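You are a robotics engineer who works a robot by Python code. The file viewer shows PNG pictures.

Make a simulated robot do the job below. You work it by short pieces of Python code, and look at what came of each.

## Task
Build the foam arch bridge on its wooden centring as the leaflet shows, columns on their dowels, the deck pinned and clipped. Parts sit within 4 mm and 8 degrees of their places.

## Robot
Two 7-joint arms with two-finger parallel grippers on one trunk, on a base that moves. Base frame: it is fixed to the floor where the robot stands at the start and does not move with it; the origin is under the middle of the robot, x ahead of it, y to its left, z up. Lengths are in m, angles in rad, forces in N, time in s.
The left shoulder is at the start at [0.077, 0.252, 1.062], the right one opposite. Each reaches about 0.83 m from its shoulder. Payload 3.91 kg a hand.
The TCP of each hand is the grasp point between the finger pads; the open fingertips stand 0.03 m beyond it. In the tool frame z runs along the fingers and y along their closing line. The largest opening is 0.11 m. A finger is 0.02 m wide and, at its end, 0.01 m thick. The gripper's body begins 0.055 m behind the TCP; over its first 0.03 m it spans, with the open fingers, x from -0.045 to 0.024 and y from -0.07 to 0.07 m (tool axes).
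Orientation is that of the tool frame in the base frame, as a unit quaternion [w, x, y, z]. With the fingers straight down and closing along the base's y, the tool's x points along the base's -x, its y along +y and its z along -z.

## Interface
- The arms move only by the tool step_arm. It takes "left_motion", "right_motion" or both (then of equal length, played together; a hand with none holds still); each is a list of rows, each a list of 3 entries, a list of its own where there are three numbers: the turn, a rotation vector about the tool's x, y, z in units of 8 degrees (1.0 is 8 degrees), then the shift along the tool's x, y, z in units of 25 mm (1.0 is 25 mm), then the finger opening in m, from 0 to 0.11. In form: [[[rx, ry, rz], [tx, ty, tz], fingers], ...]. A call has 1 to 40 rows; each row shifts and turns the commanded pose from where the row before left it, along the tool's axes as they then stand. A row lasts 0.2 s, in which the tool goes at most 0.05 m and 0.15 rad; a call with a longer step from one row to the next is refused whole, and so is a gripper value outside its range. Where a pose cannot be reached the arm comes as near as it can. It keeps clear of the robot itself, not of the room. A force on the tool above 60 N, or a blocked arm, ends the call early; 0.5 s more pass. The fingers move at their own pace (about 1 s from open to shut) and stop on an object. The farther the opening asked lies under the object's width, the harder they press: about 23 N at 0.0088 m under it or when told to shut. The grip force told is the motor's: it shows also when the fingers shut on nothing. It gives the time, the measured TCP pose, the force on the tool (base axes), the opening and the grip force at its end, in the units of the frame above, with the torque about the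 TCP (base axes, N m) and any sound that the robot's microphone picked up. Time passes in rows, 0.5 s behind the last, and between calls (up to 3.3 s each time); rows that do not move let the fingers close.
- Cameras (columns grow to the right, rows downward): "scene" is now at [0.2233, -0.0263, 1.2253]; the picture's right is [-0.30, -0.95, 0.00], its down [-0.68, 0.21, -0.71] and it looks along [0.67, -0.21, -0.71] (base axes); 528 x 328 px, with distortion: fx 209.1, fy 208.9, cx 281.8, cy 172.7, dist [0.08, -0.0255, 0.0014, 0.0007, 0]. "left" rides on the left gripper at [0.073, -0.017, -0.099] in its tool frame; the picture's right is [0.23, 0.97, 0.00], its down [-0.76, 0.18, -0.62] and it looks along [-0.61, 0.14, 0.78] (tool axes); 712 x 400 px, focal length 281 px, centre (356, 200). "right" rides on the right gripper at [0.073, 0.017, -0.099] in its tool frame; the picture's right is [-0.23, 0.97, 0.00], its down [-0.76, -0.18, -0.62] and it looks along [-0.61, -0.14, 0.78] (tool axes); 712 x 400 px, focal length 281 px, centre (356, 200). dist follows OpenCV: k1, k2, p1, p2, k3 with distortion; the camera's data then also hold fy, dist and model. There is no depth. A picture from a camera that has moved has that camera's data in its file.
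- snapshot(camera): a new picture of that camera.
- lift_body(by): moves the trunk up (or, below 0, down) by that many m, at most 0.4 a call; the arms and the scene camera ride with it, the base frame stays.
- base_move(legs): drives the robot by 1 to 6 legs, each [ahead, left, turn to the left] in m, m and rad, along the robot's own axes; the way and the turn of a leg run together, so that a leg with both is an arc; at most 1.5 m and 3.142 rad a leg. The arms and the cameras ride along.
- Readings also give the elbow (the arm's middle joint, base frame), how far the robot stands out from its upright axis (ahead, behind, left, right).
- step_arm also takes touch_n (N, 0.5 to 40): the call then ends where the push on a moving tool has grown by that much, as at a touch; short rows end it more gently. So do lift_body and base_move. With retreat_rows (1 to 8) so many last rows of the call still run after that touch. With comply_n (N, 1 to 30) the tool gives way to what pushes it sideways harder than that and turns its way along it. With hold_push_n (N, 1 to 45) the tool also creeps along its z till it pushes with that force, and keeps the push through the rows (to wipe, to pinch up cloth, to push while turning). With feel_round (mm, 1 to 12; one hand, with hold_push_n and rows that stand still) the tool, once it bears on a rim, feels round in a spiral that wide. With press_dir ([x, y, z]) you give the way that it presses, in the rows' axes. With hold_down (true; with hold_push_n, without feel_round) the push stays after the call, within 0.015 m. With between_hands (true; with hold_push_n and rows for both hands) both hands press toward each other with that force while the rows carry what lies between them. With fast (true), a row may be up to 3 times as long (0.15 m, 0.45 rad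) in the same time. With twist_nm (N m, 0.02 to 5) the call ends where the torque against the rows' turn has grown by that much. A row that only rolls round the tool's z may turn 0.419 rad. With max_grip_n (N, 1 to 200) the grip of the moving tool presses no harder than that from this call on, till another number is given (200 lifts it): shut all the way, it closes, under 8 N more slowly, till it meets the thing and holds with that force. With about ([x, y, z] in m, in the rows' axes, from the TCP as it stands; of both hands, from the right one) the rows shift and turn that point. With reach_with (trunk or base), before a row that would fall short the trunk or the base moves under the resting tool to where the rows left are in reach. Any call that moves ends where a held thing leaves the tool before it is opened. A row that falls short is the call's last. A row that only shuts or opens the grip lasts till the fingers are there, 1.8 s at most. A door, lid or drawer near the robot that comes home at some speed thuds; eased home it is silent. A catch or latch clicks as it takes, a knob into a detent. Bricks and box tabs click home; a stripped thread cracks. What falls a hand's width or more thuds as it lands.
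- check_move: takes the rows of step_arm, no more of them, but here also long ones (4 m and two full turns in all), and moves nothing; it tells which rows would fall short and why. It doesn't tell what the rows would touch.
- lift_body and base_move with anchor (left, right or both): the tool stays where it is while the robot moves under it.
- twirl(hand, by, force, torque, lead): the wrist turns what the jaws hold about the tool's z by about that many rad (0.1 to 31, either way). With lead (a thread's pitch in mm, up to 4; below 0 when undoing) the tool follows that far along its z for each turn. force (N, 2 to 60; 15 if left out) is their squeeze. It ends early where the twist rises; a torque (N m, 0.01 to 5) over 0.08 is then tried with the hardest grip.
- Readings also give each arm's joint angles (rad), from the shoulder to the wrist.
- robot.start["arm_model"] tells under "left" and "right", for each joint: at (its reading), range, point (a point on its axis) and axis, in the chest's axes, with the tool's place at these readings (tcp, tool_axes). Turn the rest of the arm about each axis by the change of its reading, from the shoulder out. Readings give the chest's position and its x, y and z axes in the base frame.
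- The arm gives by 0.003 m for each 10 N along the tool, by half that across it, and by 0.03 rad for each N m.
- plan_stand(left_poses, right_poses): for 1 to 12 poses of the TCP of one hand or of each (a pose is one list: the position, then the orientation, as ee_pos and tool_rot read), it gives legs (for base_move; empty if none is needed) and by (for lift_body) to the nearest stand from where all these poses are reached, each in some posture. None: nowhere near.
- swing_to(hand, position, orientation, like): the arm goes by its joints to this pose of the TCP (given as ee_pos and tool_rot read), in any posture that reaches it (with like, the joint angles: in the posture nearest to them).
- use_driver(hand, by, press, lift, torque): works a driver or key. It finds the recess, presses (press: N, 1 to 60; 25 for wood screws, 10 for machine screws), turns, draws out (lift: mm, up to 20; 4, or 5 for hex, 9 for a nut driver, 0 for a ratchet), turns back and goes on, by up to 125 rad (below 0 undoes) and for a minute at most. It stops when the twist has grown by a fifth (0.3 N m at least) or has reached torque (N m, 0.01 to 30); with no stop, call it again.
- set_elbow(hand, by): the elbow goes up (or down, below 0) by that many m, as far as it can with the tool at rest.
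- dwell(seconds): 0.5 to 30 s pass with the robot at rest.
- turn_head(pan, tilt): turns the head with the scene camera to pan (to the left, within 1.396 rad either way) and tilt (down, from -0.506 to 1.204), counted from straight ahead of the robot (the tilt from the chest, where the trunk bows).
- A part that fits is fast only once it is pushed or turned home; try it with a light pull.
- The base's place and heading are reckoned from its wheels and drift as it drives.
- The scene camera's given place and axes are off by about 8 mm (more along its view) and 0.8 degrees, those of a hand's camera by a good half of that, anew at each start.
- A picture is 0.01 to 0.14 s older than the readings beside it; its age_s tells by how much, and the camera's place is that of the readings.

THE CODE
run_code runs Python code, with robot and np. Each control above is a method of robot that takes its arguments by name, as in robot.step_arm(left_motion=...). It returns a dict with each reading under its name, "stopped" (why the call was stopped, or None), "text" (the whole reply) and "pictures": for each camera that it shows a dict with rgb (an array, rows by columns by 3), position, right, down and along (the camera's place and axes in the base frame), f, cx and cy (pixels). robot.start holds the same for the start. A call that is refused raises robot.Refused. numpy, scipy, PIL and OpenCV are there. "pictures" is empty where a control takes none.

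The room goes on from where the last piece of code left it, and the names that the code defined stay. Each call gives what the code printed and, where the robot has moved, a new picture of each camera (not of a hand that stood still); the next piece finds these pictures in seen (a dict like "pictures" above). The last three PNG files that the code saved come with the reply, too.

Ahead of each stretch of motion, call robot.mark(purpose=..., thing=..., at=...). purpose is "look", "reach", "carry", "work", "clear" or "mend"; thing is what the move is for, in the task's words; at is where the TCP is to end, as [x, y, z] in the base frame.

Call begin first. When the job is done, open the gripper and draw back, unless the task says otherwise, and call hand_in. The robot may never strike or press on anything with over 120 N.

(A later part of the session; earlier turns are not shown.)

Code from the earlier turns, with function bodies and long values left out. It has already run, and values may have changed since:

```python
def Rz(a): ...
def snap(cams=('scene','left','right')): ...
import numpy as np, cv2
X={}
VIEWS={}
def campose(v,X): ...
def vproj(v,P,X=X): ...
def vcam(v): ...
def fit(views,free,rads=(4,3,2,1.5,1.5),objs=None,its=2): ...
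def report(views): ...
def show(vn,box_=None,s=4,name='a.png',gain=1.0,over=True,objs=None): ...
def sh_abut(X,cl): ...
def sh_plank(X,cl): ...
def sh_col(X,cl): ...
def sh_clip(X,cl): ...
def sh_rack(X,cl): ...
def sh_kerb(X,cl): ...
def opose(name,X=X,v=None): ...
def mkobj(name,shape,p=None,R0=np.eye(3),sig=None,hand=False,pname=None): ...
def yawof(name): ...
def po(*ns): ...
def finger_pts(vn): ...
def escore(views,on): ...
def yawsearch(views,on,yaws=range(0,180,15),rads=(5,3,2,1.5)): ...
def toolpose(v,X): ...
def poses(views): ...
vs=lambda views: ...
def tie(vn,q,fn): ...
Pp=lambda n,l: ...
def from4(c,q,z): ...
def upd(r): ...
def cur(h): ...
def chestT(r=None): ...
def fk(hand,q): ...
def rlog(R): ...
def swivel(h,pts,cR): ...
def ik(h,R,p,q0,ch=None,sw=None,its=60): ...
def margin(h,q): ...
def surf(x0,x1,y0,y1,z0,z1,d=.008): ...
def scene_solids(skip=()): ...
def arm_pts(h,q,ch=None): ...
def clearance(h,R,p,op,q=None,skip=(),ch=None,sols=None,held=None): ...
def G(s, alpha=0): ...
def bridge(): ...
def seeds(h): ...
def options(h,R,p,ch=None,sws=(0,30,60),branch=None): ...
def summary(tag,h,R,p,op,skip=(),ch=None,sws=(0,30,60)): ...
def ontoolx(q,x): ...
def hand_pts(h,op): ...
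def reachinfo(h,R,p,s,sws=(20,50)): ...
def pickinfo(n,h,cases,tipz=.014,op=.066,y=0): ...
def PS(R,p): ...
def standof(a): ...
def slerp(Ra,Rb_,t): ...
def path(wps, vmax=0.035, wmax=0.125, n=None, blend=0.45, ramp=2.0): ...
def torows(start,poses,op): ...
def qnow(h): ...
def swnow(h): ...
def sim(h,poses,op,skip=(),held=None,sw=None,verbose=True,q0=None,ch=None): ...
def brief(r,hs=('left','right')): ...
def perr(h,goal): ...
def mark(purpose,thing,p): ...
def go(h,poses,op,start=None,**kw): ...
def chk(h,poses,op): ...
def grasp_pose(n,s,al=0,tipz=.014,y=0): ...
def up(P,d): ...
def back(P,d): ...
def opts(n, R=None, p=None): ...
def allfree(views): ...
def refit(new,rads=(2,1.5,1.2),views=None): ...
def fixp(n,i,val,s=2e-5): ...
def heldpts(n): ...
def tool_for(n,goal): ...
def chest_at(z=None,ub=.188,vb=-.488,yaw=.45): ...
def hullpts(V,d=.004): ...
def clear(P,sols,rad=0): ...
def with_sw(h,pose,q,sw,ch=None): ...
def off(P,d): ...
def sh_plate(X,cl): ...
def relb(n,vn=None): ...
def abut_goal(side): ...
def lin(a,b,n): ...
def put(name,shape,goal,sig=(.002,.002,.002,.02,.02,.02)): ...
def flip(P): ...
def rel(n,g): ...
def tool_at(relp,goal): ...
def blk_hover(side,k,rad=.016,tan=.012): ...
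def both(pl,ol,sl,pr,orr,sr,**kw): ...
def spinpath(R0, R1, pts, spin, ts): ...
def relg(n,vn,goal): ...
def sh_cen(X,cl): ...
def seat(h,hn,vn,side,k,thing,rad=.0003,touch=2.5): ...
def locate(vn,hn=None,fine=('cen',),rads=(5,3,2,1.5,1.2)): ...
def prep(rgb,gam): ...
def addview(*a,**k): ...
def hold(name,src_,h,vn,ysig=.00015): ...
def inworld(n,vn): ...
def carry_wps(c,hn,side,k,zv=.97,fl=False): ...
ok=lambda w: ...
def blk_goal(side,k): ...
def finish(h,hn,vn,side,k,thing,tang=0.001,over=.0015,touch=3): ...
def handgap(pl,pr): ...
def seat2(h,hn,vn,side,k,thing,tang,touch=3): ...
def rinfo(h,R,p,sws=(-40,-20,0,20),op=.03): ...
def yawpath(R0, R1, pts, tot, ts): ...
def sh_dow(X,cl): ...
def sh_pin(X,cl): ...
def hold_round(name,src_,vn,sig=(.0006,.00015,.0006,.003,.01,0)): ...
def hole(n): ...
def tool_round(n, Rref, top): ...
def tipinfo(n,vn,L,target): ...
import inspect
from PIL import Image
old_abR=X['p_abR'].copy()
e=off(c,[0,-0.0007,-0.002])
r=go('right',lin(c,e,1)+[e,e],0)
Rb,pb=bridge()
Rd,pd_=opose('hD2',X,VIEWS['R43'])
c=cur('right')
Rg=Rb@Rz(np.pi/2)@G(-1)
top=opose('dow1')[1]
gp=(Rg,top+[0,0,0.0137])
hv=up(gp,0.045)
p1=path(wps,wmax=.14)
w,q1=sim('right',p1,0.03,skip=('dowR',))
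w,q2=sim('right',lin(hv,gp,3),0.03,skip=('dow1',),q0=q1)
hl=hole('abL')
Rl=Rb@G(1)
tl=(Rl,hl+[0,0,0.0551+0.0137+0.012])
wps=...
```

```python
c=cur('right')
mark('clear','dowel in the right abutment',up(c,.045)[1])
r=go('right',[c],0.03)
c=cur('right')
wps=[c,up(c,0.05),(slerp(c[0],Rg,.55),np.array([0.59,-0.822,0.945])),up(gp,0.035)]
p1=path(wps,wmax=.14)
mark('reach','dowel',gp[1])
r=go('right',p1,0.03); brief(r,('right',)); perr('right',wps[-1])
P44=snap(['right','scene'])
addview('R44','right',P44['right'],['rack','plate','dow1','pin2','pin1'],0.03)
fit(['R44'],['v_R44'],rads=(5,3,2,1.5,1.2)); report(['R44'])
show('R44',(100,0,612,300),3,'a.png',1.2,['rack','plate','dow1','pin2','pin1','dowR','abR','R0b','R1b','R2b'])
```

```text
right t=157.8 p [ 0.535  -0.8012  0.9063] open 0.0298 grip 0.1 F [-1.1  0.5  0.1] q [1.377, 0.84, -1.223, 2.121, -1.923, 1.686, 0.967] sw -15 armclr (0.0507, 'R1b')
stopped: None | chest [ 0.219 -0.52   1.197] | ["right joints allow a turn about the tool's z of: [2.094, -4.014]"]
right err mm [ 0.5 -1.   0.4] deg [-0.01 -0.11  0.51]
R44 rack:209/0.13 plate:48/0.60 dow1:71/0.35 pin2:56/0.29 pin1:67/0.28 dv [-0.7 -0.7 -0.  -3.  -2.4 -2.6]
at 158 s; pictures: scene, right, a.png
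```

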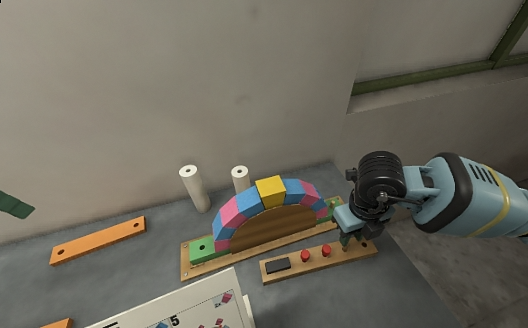

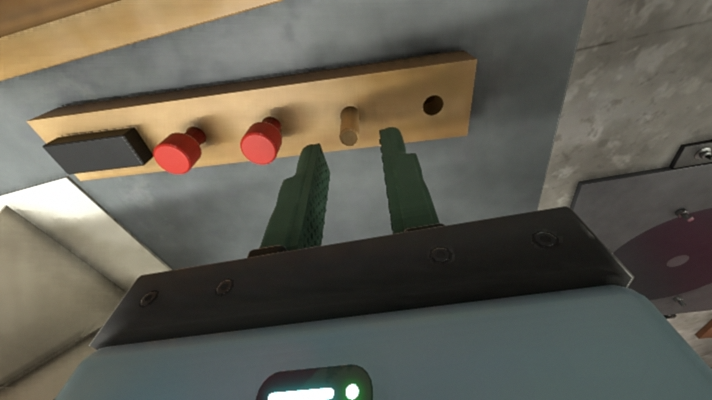

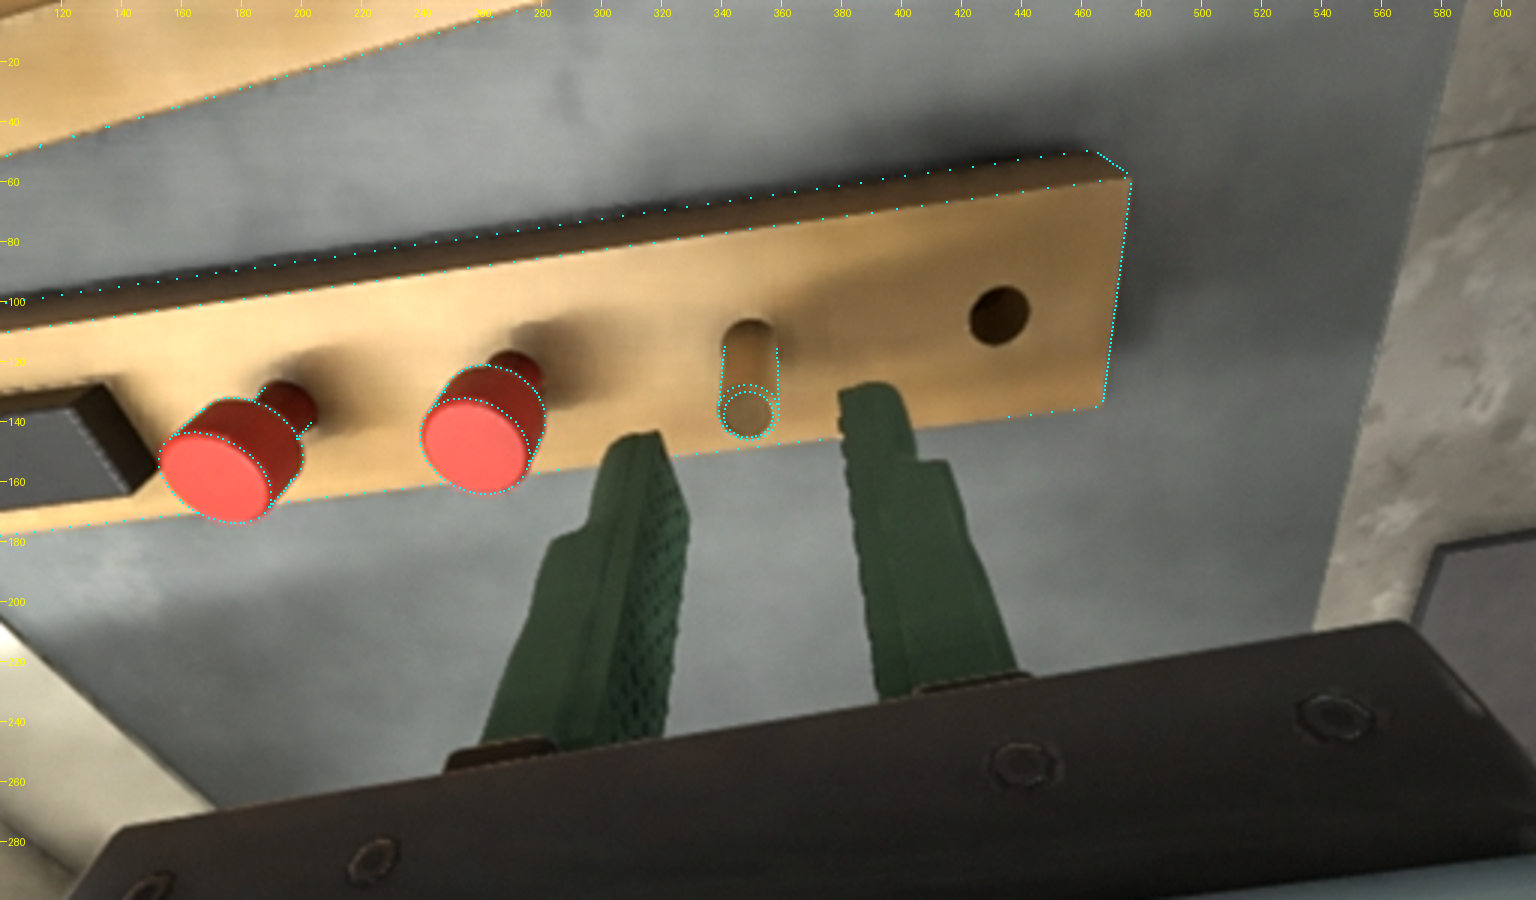

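```python
c=toolpose(VIEWS['R44'],X)
mark('reach','dowel',gp[1])
r=go('right',path([c,gp],n=4)+[gp],[0.03]*4+[0.0],start=c,max_grip_n=20); brief(r,('right',)); perr('right',gp)
P45=snap(['right','scene'])
addview('R45','right',P45['right'],['rack','plate','pin2','pin1'],r['right_opening'])
fit(['R45'],['v_R45'],rads=(5,3,2,1.5,1.2)); report(['R45'])
hold_round('hD1','dow1','R45'); print(X['p_hD1'])
VIEWS['R45']['objs'].append('hD1')
fit(['R45'],['v_R45','p_hD1'],rads=(2,1.5,1.2)); report(['R45']); print(X['p_hD1'])
show('R45',(220,30,480,240),5,'a.png',1.2,['rack','plate','hD1','pin2','pin1'])
```

```text
right t=159.6 p [ 0.536  -0.7996  0.8706] open 0.0108 grip 13.5 F [ 0.1 -1.2  1.1] q [1.319, 0.827, -1.257, 2.084, -1.998, 1.625, 0.958] sw -14 armclr (0.0371, 'R1b')
stopped: None | chest [ 0.219 -0.52   1.197] | ["right joints allow a turn about the tool's z of: [2.269, -4.014]"]
right err mm [ 1.5  0.6 -0.3] deg [ 0.45 -0.15 -0.17]
R45 rack:192/0.13 plate:36/0.70 pin2:61/0.27 pin1:73/0.29 dv [-1.   1.1  0.5 -2.4 -1.3 -2.4]
[-0.0002  0.      0.0142  0.      0.      0.    ]
R45 rack:192/0.13 plate:36/0.69 pin2:61/0.27 pin1:74/0.30 hD1:38/0.38 dv [-1.   1.1  0.5 -2.3 -1.2 -2.4]
[-0.     -0.      0.0143  0.0001  0.0011  0.    ]
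at 160 s; pictures: scene, right, a.png
```

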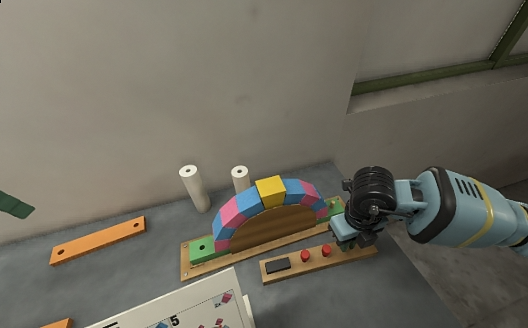

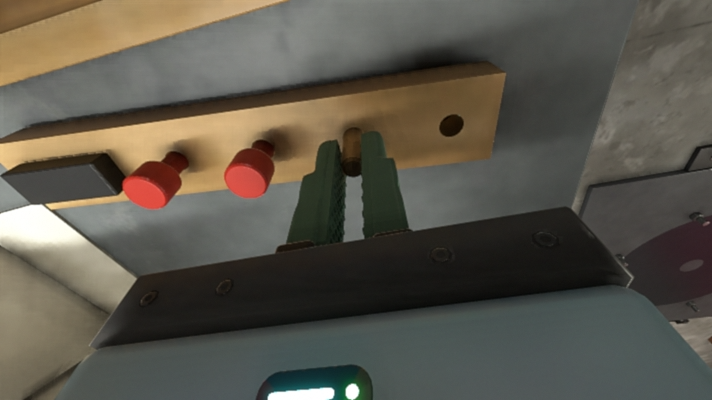

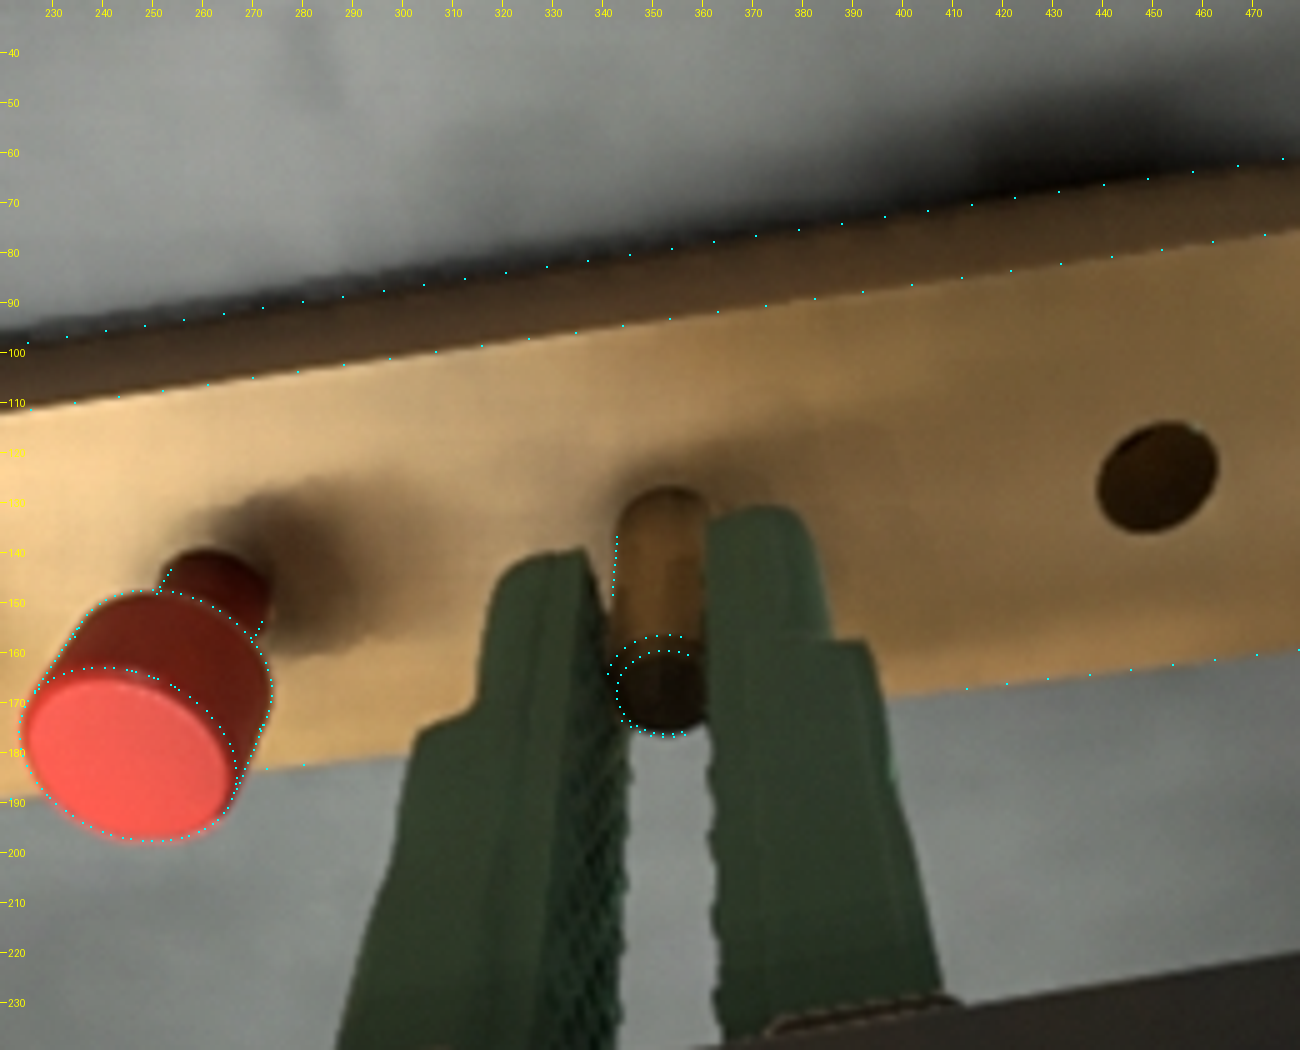

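```python
c=cur('right'); hl=hole('abL'); Rl=Rb@G(1)
tl=tool_round('hD1',Rl,hl+[0,0,0.0551])
wps=[c,up(c,.065),(slerp(c[0],Rl,.3),np.array([0.565,-0.71,1.04])),(slerp(c[0],Rl,.8),np.array([0.615,-0.50,1.05])),up(tl,.095)]
p2=path(wps,wmax=.14)
w,q=sim('right',p2,0.011,held=heldpts('hD1'),skip=('rack',))
w,q=sim('right',p2[4:],0.011,held=heldpts('hD1'))
print(handgap([cur('left')]*len(p2),p2))
print(chk('right',p2,0))
for sw in (0,10,20,30):
    qq,e=with_sw('right',p2[-1],q,sw); print(sw,np.round(fk('right',qq)[2],3) if 0 else '', )
    sim('right',lin(p2[-1],up(tl,-.03),8),0.011,q0=qq)
def elbow(h,q):
    cR,cp=chestT(); return np.array(fk(h,q)[2])@cR.T+cp
print(np.round(elbow('right',q),3)); print(np.round(elbow('right',with_sw('right',p2[-1],q,20)[0]),3))
```

```text
right 16 rows sw None fing 19 keyb@9 body 53 R3b@1 cam 43 R1b@0 held 10 table@0 arm 37 R1b@0 | ikerr 0.0001 end q [ 1.79 -0.26 -1.37  1.17 -1.79  1.73 -0.4 ] swivel -15 minmargin j6 0.08
right 12 rows sw None fing 19 keyb@5 body 58 keyb@0 cam 76 keyb@0 held 22 L3b@6 arm 60 L3b@11 | ikerr 0.0000 end q [ 1.79 -0.26 -1.37  1.17 -1.79  1.73 -0.4 ] swivel -15 minmargin j6 0.08
0.06826603071095451
every row is in reach
0 
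right 8 rows sw None fing 9 abL@7 body 14 L1b@7 cam 94 L2b@7 arm 19 keyb@7 | ikerr 0.0000 end q [ 1.74 -0.27 -1.72  1.08 -1.69  1.4  -0.42] swivel 0 minmargin j2 0.13
10 
right 8 rows sw None fing 9 abL@7 body 14 L1b@7 cam 94 L2b@7 arm 24 keyb@7 | ikerr 0.0000 end q [ 1.83 -0.29 -1.85  1.08 -1.55  1.31 -0.41] swivel 9 minmargin j2 0.11
20 
right 8 rows sw None fing 9 abL@7 body 14 L1b@7 cam 94 L2b@7 arm 29 keyb@7 | ikerr 0.0000 end q [ 1.91 -0.32 -1.97  1.08 -1.39  1.21 -0.42] swivel 19 minmargin j2 0.08
30 
right 8 rows sw None fing 9 abL@7 body 14 L1b@7 cam 94 L2b@7 arm 34 keyb@7 | ikerr 0.0000 end q [ 2.   -0.36 -2.1   1.08 -1.24  1.12 -0.45] swivel 29 minmargin j2 0.04
[[ 0.197 -0.702  1.19 ]
 [ 0.182 -0.77   1.19 ]
 [ 0.28  -0.766  1.176]
 [ 0.511 -0.727  1.151]
 [ 0.575 -0.647  1.161]
 [ 0.655 -0.457  1.194]
 [ 0.655 -0.457  1.139]]
[[ 0.197 -0.702  1.19 ]
 [ 0.182 -0.77   1.19 ]
 [ 0.28  -0.765  1.209]
 [ 0.508 -0.724  1.244]
 [ 0.573 -0.645  1.234]
 [ 0.655 -0.457  1.194]
 [ 0.655 -0.457  1.139]]
at 160 s; pictures: scene
```

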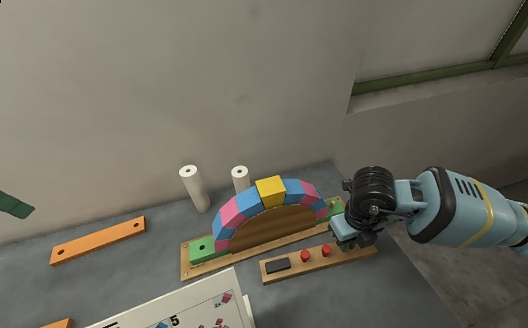

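```python
wps=[c,up(c,.07),(slerp(c[0],Rl,.3),np.array([0.555,-0.715,1.05])),(slerp(c[0],Rl,.8),np.array([0.605,-0.505,1.065])),up(tl,.095)]
p2=path(wps,wmax=.14)
w,q=sim('right',p2[4:],0.011,held=heldpts('hD1'))
assert ok(w) and min(a[0] for a in w.values())>.02
mark('carry','dowel to the left abutment',tl[1])
r=go('right',p2,0); brief(r,('right',)); perr('right',p2[-1])
print(r['right_elbow'])
if not r['stopped']:
    dz=1.244-r['right_elbow'][2]
    r=upd(robot.set_elbow(hand='right',by=float(dz))); brief(r,('right',)); perr('right',p2[-1]); print(r['right_elbow'])
P46=snap(['right','scene'])
Image.fromarray(P46['right']['rgb']).resize((1424,800),Image.LANCZOS).save('r.png')
Image.fromarray(P46['scene']['rgb']).resize((1584,984),Image.LANCZOS).save('s.png')
```

```text
right 13 rows sw None fing 25 keyb@6 body 64 keyb@0 cam 75 keyb@0 held 29 L3b@7 arm 60 L3b@12 | ikerr 0.0000 end q [ 1.79 -0.26 -1.37  1.17 -1.79  1.73 -0.4 ] swivel -15 minmargin j6 0.07
right t=163.5 p [ 0.6536 -0.4576  1.0038] open 0.0107 grip 16.2 F [0.3 0.9 0.2] q [1.89, -0.243, -1.501, 1.189, -1.649, 1.635, -0.36] sw -5 armclr (0.0777, 'R2b')
stopped: None | chest [ 0.219 -0.52   1.197] | ["right joints allow a turn about the tool's z of: [3.316, -2.618]"]
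right err mm [-1.2 -0.7 -0.6] deg [-0.45 -0.2  -0.16]
[0.6326, -0.6334, 1.1743]
right t=164.6 p [ 0.6534 -0.4577  1.0039] open 0.0107 grip 16.3 F [ 0.1 -0.1  0.4] q [2.114, -0.257, -1.782, 1.192, -1.323, 1.405, -0.375] sw 17 armclr (0.1022, 'L2b')
stopped: None | chest [ 0.22  -0.52   1.196] | []
right err mm [-1.4 -0.7 -0.5] deg [-0.37 -0.29 -0.32]
[0.628, -0.6311, 1.2386]
at 165 s; pictures: scene, right, r.png, s.png
```

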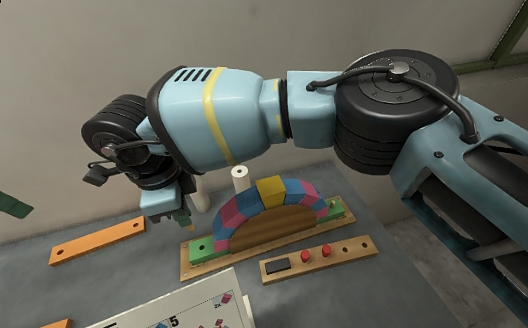

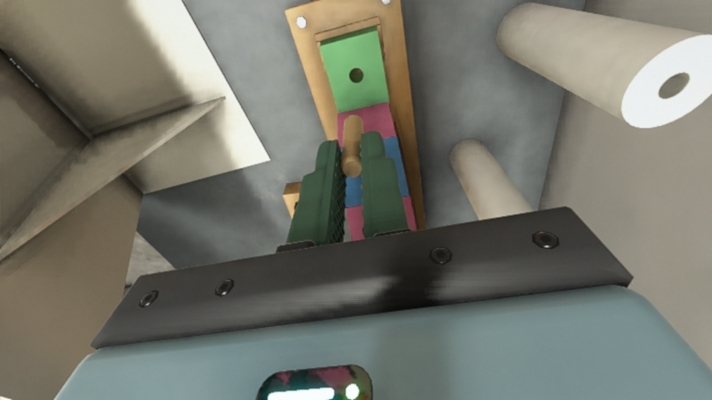

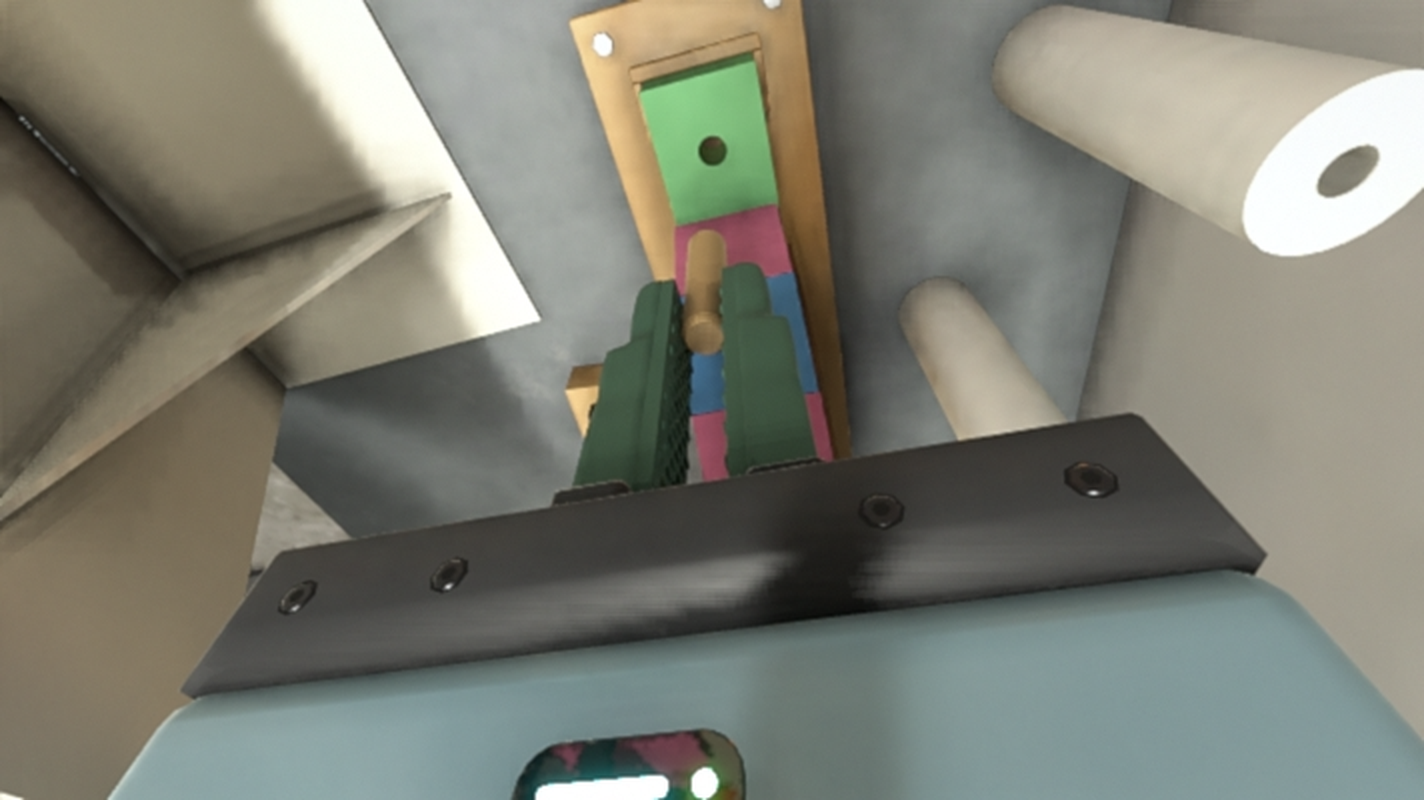

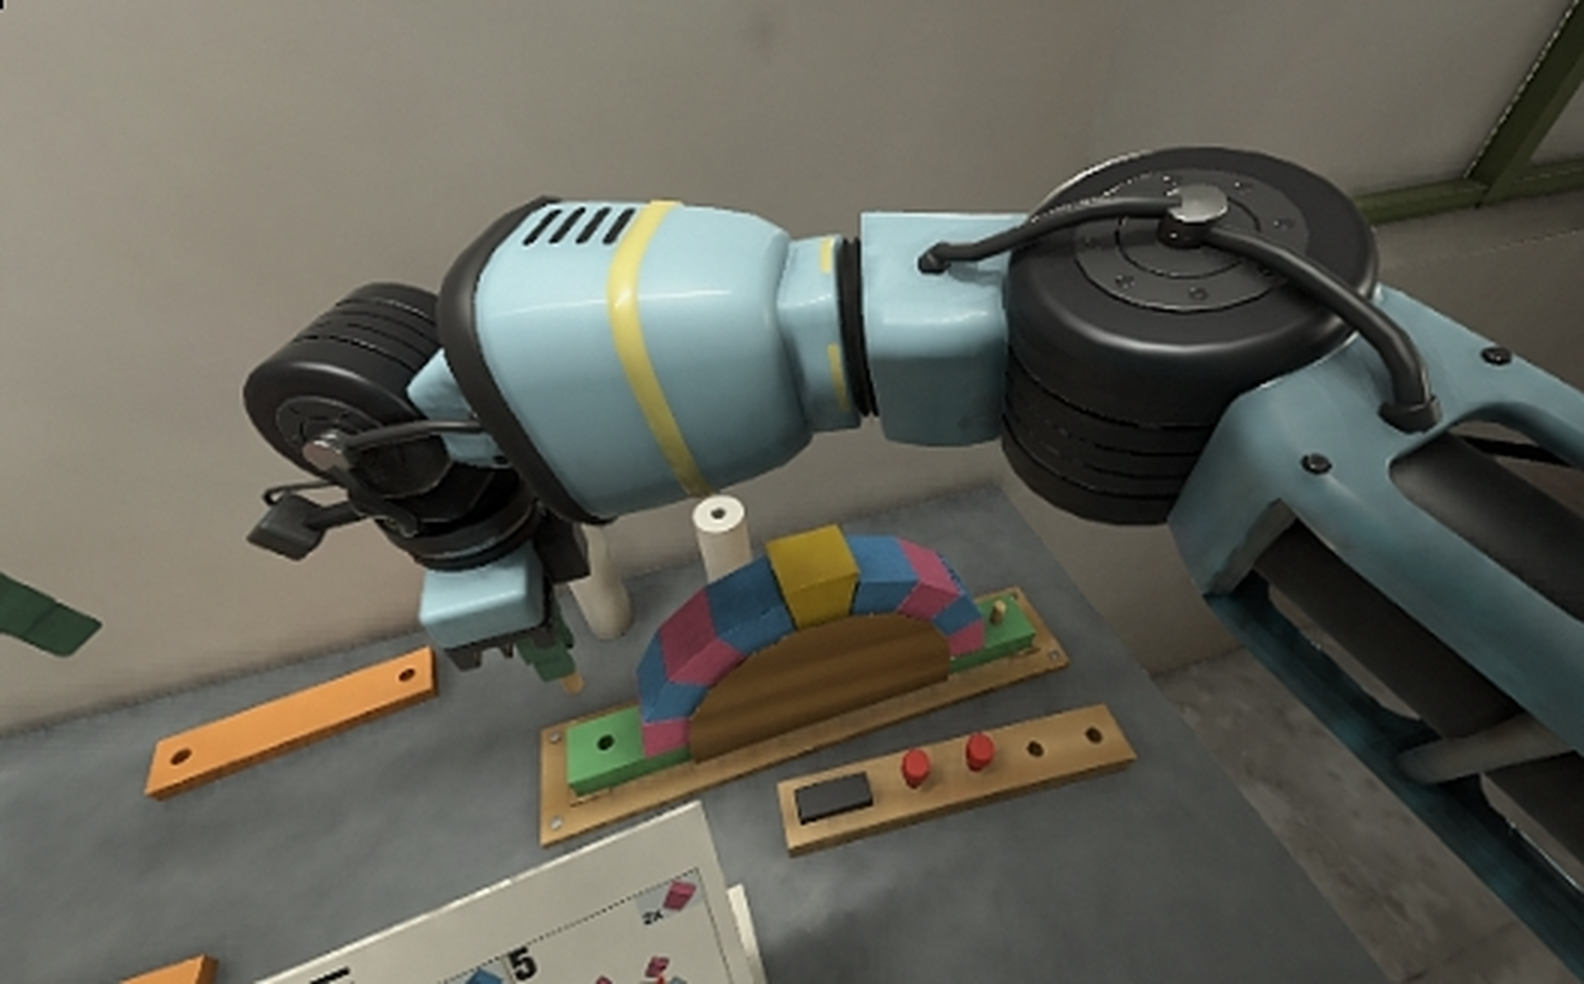

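```python
print(VIEWS['S35']['objs'], VIEWS['S35'].get('base'))
addview('R46','right',P46['right'],['plate','abL','L0b','L1b','col1','col2','hD1'],r['right_opening'])
fit(['R46'],['v_R46'],rads=(5,3,2,1.5,1.2),objs=['plate','abL','L0b','col1','col2']); fit(['R46'],['v_R46','p_hD1'],rads=(1.5,1.2)); report(['R46']); print(X['p_hD1'])
tipinfo('hD1','R46',0.0551,hole('abL'))
show('R46',(220,0,712,240),3,'a.png',1.0,VIEWS['R46']['objs'])
addview('S46','scene',P46['scene'],['plate','rack','keyb','abL','abR','L0b','L1b','L2b','L3b','R2b','R3b','plank2'],None)
fit(['S46'],['v_S46'],rads=(3,2,1.5,1.2)); report(['S46'])
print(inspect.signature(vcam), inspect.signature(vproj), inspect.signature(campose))
J=elbow('right',qnow('right')); print(np.round(J,3))
C=campose(VIEWS['S46'],X); print(C)
```

```text
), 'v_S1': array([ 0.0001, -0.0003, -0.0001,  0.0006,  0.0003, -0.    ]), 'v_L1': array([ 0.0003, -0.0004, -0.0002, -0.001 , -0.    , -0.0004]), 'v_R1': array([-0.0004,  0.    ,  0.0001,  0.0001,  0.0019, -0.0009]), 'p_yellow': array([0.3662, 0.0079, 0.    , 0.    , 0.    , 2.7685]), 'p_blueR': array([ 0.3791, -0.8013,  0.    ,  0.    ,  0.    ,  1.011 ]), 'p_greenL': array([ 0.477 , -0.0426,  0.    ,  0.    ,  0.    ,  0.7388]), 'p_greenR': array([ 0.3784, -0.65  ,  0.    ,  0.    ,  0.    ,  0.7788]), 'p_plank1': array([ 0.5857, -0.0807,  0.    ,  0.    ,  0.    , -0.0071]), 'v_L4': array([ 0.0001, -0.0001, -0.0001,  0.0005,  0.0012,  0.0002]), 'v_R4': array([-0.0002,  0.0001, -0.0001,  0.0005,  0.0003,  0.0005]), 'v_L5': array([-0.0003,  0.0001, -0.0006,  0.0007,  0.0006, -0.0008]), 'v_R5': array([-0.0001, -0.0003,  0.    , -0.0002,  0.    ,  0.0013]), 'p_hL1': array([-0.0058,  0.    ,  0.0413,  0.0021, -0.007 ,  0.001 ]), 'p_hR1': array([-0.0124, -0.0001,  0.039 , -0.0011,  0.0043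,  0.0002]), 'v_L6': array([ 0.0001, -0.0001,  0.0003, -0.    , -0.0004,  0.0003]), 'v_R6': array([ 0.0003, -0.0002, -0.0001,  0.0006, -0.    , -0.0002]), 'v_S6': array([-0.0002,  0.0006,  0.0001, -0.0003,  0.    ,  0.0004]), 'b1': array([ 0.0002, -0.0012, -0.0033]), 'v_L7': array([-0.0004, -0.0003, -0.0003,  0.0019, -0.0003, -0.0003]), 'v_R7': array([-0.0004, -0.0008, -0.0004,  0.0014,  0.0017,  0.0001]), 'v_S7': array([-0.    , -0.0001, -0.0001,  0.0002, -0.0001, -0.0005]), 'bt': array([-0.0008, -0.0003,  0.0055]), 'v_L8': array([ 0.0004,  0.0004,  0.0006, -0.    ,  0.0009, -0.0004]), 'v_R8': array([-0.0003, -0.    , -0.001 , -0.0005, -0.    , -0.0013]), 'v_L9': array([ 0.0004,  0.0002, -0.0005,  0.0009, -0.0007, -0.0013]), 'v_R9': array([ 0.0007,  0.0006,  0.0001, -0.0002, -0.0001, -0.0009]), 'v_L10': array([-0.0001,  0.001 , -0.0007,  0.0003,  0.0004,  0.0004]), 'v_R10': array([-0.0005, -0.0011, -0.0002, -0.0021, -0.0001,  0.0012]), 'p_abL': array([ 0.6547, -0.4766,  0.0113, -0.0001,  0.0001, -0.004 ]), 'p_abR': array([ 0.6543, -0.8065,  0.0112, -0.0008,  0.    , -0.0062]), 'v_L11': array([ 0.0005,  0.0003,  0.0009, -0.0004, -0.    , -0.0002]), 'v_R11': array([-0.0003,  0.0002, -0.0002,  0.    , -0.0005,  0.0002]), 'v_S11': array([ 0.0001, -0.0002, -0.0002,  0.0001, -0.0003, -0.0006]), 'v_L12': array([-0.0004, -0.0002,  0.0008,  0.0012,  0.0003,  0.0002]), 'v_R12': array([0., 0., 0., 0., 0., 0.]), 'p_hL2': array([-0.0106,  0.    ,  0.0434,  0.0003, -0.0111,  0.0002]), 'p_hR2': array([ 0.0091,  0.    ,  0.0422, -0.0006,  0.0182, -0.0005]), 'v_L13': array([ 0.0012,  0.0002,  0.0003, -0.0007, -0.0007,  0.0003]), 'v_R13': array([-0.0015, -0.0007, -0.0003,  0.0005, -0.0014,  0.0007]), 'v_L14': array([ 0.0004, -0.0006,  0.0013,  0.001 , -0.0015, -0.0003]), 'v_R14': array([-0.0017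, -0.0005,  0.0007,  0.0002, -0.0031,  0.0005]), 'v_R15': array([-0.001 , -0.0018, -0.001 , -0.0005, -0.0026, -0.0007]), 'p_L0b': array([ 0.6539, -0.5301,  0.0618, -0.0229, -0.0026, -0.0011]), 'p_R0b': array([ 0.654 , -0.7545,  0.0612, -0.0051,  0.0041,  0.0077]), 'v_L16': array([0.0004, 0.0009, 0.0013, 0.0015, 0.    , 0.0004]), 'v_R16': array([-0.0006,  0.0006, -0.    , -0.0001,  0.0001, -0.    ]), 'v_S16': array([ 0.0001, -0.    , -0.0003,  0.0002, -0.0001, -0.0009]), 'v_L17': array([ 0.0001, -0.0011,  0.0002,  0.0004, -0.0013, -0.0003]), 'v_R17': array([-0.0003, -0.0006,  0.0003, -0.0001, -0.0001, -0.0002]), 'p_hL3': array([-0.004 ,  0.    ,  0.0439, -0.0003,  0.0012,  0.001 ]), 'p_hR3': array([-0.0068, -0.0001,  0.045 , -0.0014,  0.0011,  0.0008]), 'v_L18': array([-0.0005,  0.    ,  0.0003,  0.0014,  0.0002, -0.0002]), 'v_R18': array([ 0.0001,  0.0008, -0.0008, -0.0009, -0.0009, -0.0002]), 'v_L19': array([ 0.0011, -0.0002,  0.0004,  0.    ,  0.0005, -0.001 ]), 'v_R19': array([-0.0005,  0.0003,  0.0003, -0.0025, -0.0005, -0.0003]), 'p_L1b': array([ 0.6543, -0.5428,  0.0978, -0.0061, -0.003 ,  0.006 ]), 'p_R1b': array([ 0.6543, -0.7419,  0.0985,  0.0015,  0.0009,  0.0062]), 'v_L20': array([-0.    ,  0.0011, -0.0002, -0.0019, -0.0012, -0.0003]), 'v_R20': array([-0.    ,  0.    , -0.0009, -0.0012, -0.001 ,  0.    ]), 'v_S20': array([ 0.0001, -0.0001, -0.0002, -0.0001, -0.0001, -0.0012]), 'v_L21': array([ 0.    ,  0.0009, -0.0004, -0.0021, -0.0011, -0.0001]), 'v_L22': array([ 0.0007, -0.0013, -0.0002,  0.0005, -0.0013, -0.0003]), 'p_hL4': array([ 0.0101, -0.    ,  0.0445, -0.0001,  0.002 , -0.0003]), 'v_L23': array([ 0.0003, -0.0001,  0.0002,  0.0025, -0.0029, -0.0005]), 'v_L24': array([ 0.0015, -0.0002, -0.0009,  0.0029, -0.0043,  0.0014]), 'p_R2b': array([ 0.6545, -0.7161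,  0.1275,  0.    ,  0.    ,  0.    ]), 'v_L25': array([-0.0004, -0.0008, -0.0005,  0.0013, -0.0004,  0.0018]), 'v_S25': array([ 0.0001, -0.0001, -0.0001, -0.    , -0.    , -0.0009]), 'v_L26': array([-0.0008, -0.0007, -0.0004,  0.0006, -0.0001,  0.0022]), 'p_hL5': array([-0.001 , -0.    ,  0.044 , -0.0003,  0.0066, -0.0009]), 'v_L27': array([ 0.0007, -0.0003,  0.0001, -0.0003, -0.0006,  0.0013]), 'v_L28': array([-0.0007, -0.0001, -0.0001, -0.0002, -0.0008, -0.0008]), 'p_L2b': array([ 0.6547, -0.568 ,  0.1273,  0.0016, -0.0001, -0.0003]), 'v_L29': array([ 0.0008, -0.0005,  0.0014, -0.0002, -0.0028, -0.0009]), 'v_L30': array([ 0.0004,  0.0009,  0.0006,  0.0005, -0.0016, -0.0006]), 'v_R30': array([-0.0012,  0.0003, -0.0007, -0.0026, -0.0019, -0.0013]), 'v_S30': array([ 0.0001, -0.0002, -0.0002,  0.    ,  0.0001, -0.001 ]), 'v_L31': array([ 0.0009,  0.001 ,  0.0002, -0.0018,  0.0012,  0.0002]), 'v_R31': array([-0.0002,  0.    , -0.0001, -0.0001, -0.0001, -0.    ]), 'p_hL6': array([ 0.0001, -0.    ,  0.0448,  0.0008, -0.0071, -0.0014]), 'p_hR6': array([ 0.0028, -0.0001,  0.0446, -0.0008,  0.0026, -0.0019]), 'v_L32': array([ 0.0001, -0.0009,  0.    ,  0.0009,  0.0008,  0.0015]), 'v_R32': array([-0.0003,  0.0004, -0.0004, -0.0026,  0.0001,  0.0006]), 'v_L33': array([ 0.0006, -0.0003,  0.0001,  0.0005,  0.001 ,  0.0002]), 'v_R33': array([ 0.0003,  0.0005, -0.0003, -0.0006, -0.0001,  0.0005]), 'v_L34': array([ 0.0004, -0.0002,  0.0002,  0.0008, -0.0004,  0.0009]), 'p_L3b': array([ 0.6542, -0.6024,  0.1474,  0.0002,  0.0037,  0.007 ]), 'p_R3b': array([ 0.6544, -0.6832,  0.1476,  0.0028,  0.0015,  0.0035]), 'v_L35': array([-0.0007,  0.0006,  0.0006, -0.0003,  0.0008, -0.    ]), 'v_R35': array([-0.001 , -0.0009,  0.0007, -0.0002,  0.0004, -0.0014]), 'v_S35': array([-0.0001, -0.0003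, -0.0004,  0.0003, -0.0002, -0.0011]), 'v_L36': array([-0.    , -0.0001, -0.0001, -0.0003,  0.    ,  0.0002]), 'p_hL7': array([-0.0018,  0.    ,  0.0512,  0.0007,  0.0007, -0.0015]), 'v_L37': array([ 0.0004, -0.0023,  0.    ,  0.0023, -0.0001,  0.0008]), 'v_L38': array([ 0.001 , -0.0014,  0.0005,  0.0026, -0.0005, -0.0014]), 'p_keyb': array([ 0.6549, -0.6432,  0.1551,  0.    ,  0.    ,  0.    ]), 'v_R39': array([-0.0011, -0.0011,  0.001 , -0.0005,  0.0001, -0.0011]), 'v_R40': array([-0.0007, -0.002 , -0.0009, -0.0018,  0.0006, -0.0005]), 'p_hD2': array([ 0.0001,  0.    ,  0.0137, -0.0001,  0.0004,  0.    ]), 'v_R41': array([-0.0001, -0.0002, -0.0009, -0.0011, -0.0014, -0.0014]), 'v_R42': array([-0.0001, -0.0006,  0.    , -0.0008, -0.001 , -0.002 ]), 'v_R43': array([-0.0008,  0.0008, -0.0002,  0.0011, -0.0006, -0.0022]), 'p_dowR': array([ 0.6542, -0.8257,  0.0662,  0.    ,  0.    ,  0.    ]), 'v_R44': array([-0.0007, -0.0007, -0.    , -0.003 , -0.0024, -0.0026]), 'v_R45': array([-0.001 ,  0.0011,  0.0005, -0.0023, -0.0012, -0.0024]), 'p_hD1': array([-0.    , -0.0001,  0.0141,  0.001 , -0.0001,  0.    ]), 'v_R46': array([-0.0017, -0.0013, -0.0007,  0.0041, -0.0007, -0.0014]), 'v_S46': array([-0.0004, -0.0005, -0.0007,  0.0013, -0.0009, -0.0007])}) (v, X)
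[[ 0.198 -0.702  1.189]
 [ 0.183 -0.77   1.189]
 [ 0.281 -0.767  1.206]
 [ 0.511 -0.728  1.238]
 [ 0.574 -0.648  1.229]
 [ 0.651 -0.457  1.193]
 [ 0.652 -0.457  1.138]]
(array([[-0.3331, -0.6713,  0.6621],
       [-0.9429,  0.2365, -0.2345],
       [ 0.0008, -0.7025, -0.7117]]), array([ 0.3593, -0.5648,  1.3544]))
at 165 s; pictures: a.png
```

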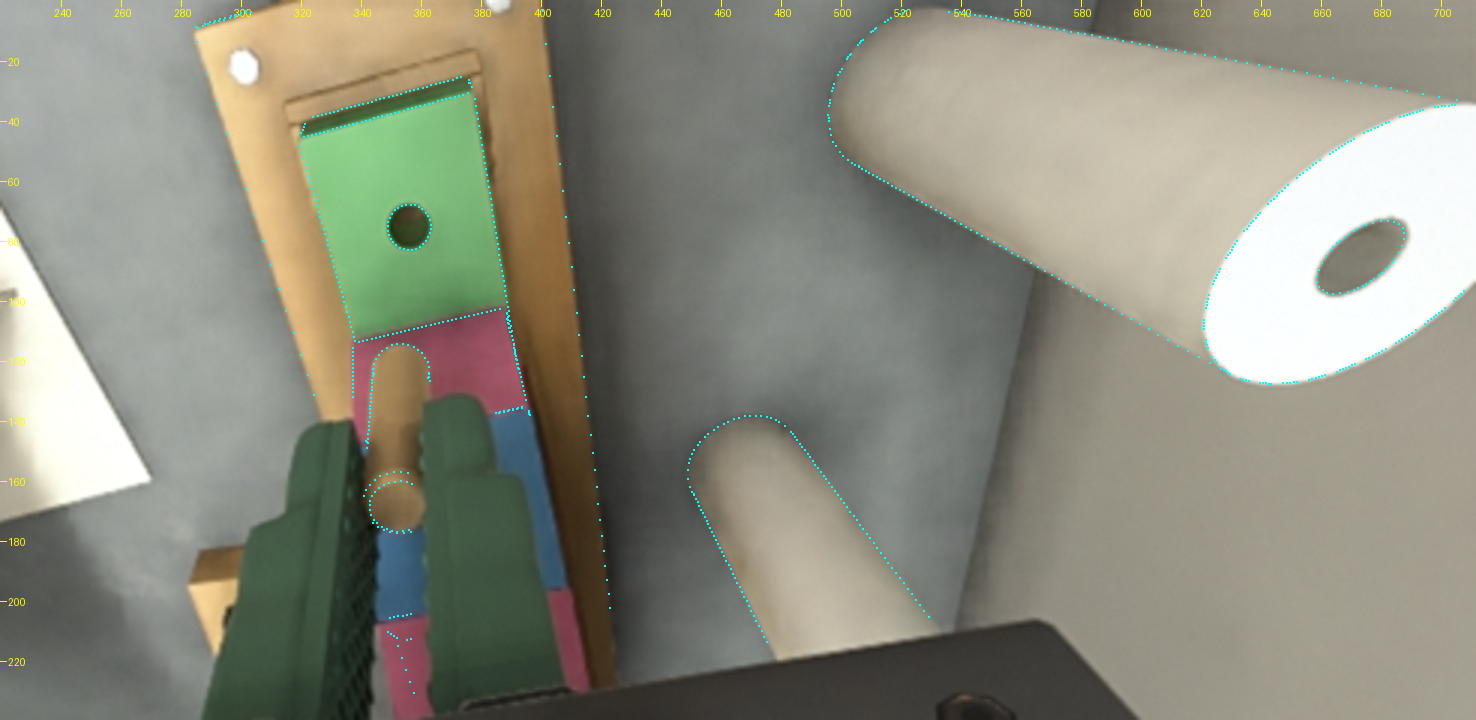

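```python
report(['R46','S46']); tipinfo('hD1','R46',0.0551,hole('abL'))
v=VIEWS['S46']; print(v.keys())
Rc,pc=campose(v,X)
from scipy.optimize import least_squares
def pixray(v,px):
    Rc,pc=campose(v,X)
    f=lambda a: np.ravel(vproj(v,X,np.array([pc+Rc@[a[0],a[1],1]])))[:2]-px
    a=least_squares(f,[0,0]).x; d=Rc@[a[0],a[1],1]; return pc,d/np.linalg.norm(d)
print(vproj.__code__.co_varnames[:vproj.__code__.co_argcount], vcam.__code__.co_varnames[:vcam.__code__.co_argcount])
```

```text
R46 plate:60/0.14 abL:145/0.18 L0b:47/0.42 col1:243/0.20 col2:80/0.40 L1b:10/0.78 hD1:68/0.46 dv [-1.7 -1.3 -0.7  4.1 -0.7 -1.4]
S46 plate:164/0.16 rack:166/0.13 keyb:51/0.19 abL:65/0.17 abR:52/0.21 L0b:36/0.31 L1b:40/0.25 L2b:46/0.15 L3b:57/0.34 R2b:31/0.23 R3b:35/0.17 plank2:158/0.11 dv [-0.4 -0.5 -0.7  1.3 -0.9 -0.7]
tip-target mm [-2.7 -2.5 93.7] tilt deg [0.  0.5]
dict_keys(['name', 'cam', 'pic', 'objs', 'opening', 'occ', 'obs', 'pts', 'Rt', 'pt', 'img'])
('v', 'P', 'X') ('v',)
at 165 s; pictures: none, as the robot has not moved
```

```python
def pixray(v,px):
    Rc,pc=campose(v,X)
    def f(a):
        o=vproj(v,np.array([pc+Rc@[a[0],a[1],1]]),X); o=o[0] if isinstance(o,tuple) else o
        return np.ravel(o)[:2]-px
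    a=least_squares(f,[0,0]).x; d=Rc@[a[0],a[1],1]; return pc,d/np.linalg.norm(d)
A_,B_=J[4],J[5]; ax=(B_-A_)/np.linalg.norm(B_-A_); print('len',np.linalg.norm(B_-A_))
for px in [(600,522),(650,508),(710,495),(780,468),(810,437),(870,415),(950,445),(545,197),(660,200),(770,220),(900,212),(1100,520)]:
    o,d=pixray(v,np.array(px)/3-.33); n=np.cross(d,ax); dist=abs((o-A_)@n)/np.linalg.norm(n)
    t=np.linalg.lstsq(np.array([d,-ax]).T,A_-o,rcond=None)[0]; print(px,'r %.3f'%dist,'from wrist %.3f'%(np.linalg.norm(B_-A_)-t[1]))
tl=tool_round('hD1',Rl,hole('abL')+[0,0,0.0551])
for sw in (17,5):
    q,e=ik('right',*up(tl,-.03),qnow('right'),None,np.radians(sw)); Jl=elbow('right',q); so=scene_solids()
    for t in (.04,.06,.08,.1,.12,.15,.2,.25,.3):
        p=Jl[5]+(Jl[4]-Jl[5])/np.linalg.norm(Jl[4]-Jl[5])*t; print(sw,t,np.round(p,3),clear(p[None],so))
```

```text
len 0.20892051119983412
(600, 522) r 0.067 from wrist 0.089
(650, 508) r 0.064 from wrist 0.112
(710, 495) r 0.060 from wrist 0.138
(780, 468) r 0.052 from wrist 0.169
(810, 437) r 0.041 from wrist 0.183
(870, 415) r 0.034 from wrist 0.209
(950, 445) r 0.050 from wrist 0.239
(545, 197) r 0.061 from wrist 0.099
(660, 200) r 0.054 from wrist 0.141
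(770, 220) r 0.042 from wrist 0.180
(900, 212) r 0.038 from wrist 0.228
(1100, 520) r 0.084 from wrist 0.291
17 0.04 [ 0.64  -0.492  1.082] (0.0969, 'L1b')
17 0.06 [ 0.632 -0.509  1.089] (0.0869, 'keyb')
17 0.08 [ 0.625 -0.527  1.096] (0.0923, 'keyb')
17 0.1 [ 0.617 -0.544  1.102] (0.0986, 'keyb')
17 0.12 [ 0.61  -0.561  1.109] (0.105, 'keyb')
17 0.15 [ 0.598 -0.587  1.119] (0.0963, 'L2b')
17 0.2 [ 0.579 -0.631  1.135] (0.1197, 'R3b')
17 0.25 [ 0.561 -0.674  1.151] (0.1282, 'L3b')
17 0.3 [ 0.542 -0.717  1.168] (0.1322, 'L3b')
5 0.04 [ 0.639 -0.493  1.078] (0.0937, 'L1b')
5 0.06 [ 0.632 -0.511  1.082] (0.0863, 'keyb')
5 0.08 [ 0.624 -0.529  1.087] (0.0836, 'keyb')
5 0.1 [ 0.616 -0.547  1.091] (0.0878, 'keyb')
5 0.12 [ 0.609 -0.565  1.096] (0.092, 'keyb')
5 0.15 [ 0.597 -0.592  1.102] (0.0878, 'L2b')
5 0.2 [ 0.578 -0.637  1.113] (0.1015, 'R3b')
5 0.25 [ 0.559 -0.682  1.125] (0.1003, 'L3b')
5 0.3 [ 0.54  -0.726  1.136] (0.1274, 'R2b')
at 165 s; pictures: none, as the robot has not moved
```

```python
c=toolpose(VIEWS['R46'],X)
mark('carry','dowel to the left abutment',tl[1])
r=go('right',path([c,up(tl,.04),up(tl,.005)],vmax=.028),0,start=c); brief(r,('right',))
P47=snap(['right','scene'])
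addview('R47','right',P47['right'],['plate','abL','L0b','col1','hD1'],r['right_opening'])
fit(['R47'],['v_R47'],rads=(5,3,2,1.5,1.2),objs=['plate','abL','col1']); fit(['R47'],['v_R47'],rads=(1.5,1.2)); report(['R47'])
tipinfo('hD1','R47',0.0551,hole('abL'))
show('R47',(220,0,480,240),5,'a.png',1.1,VIEWS['R47']['objs'])
```

```text
right t=166.1 p [ 0.6548 -0.4534  0.9168] open 0.0107 grip 16.3 F [ 0.1 -0.1  0.4] q [1.92, -0.291, -1.847, 1.121, -1.468, 1.318, -0.396] sw 13 armclr (0.0536, 'L2b')
stopped: None | chest [ 0.22  -0.521  1.2  ] | ["right joints allow a turn about the tool's z of: [0.698, -2.618]"]
R47 plate:125/0.16 abL:127/0.31 col1:109/0.15 L0b:4/0.12 hD1:69/0.47 dv [-2.7  0.  -0.8  2.2  2.1  0.3]
tip-target mm [-0.1  3.4  6.7] tilt deg [-0.16  0.01]
at 166 s; pictures: scene, right, a.png
```

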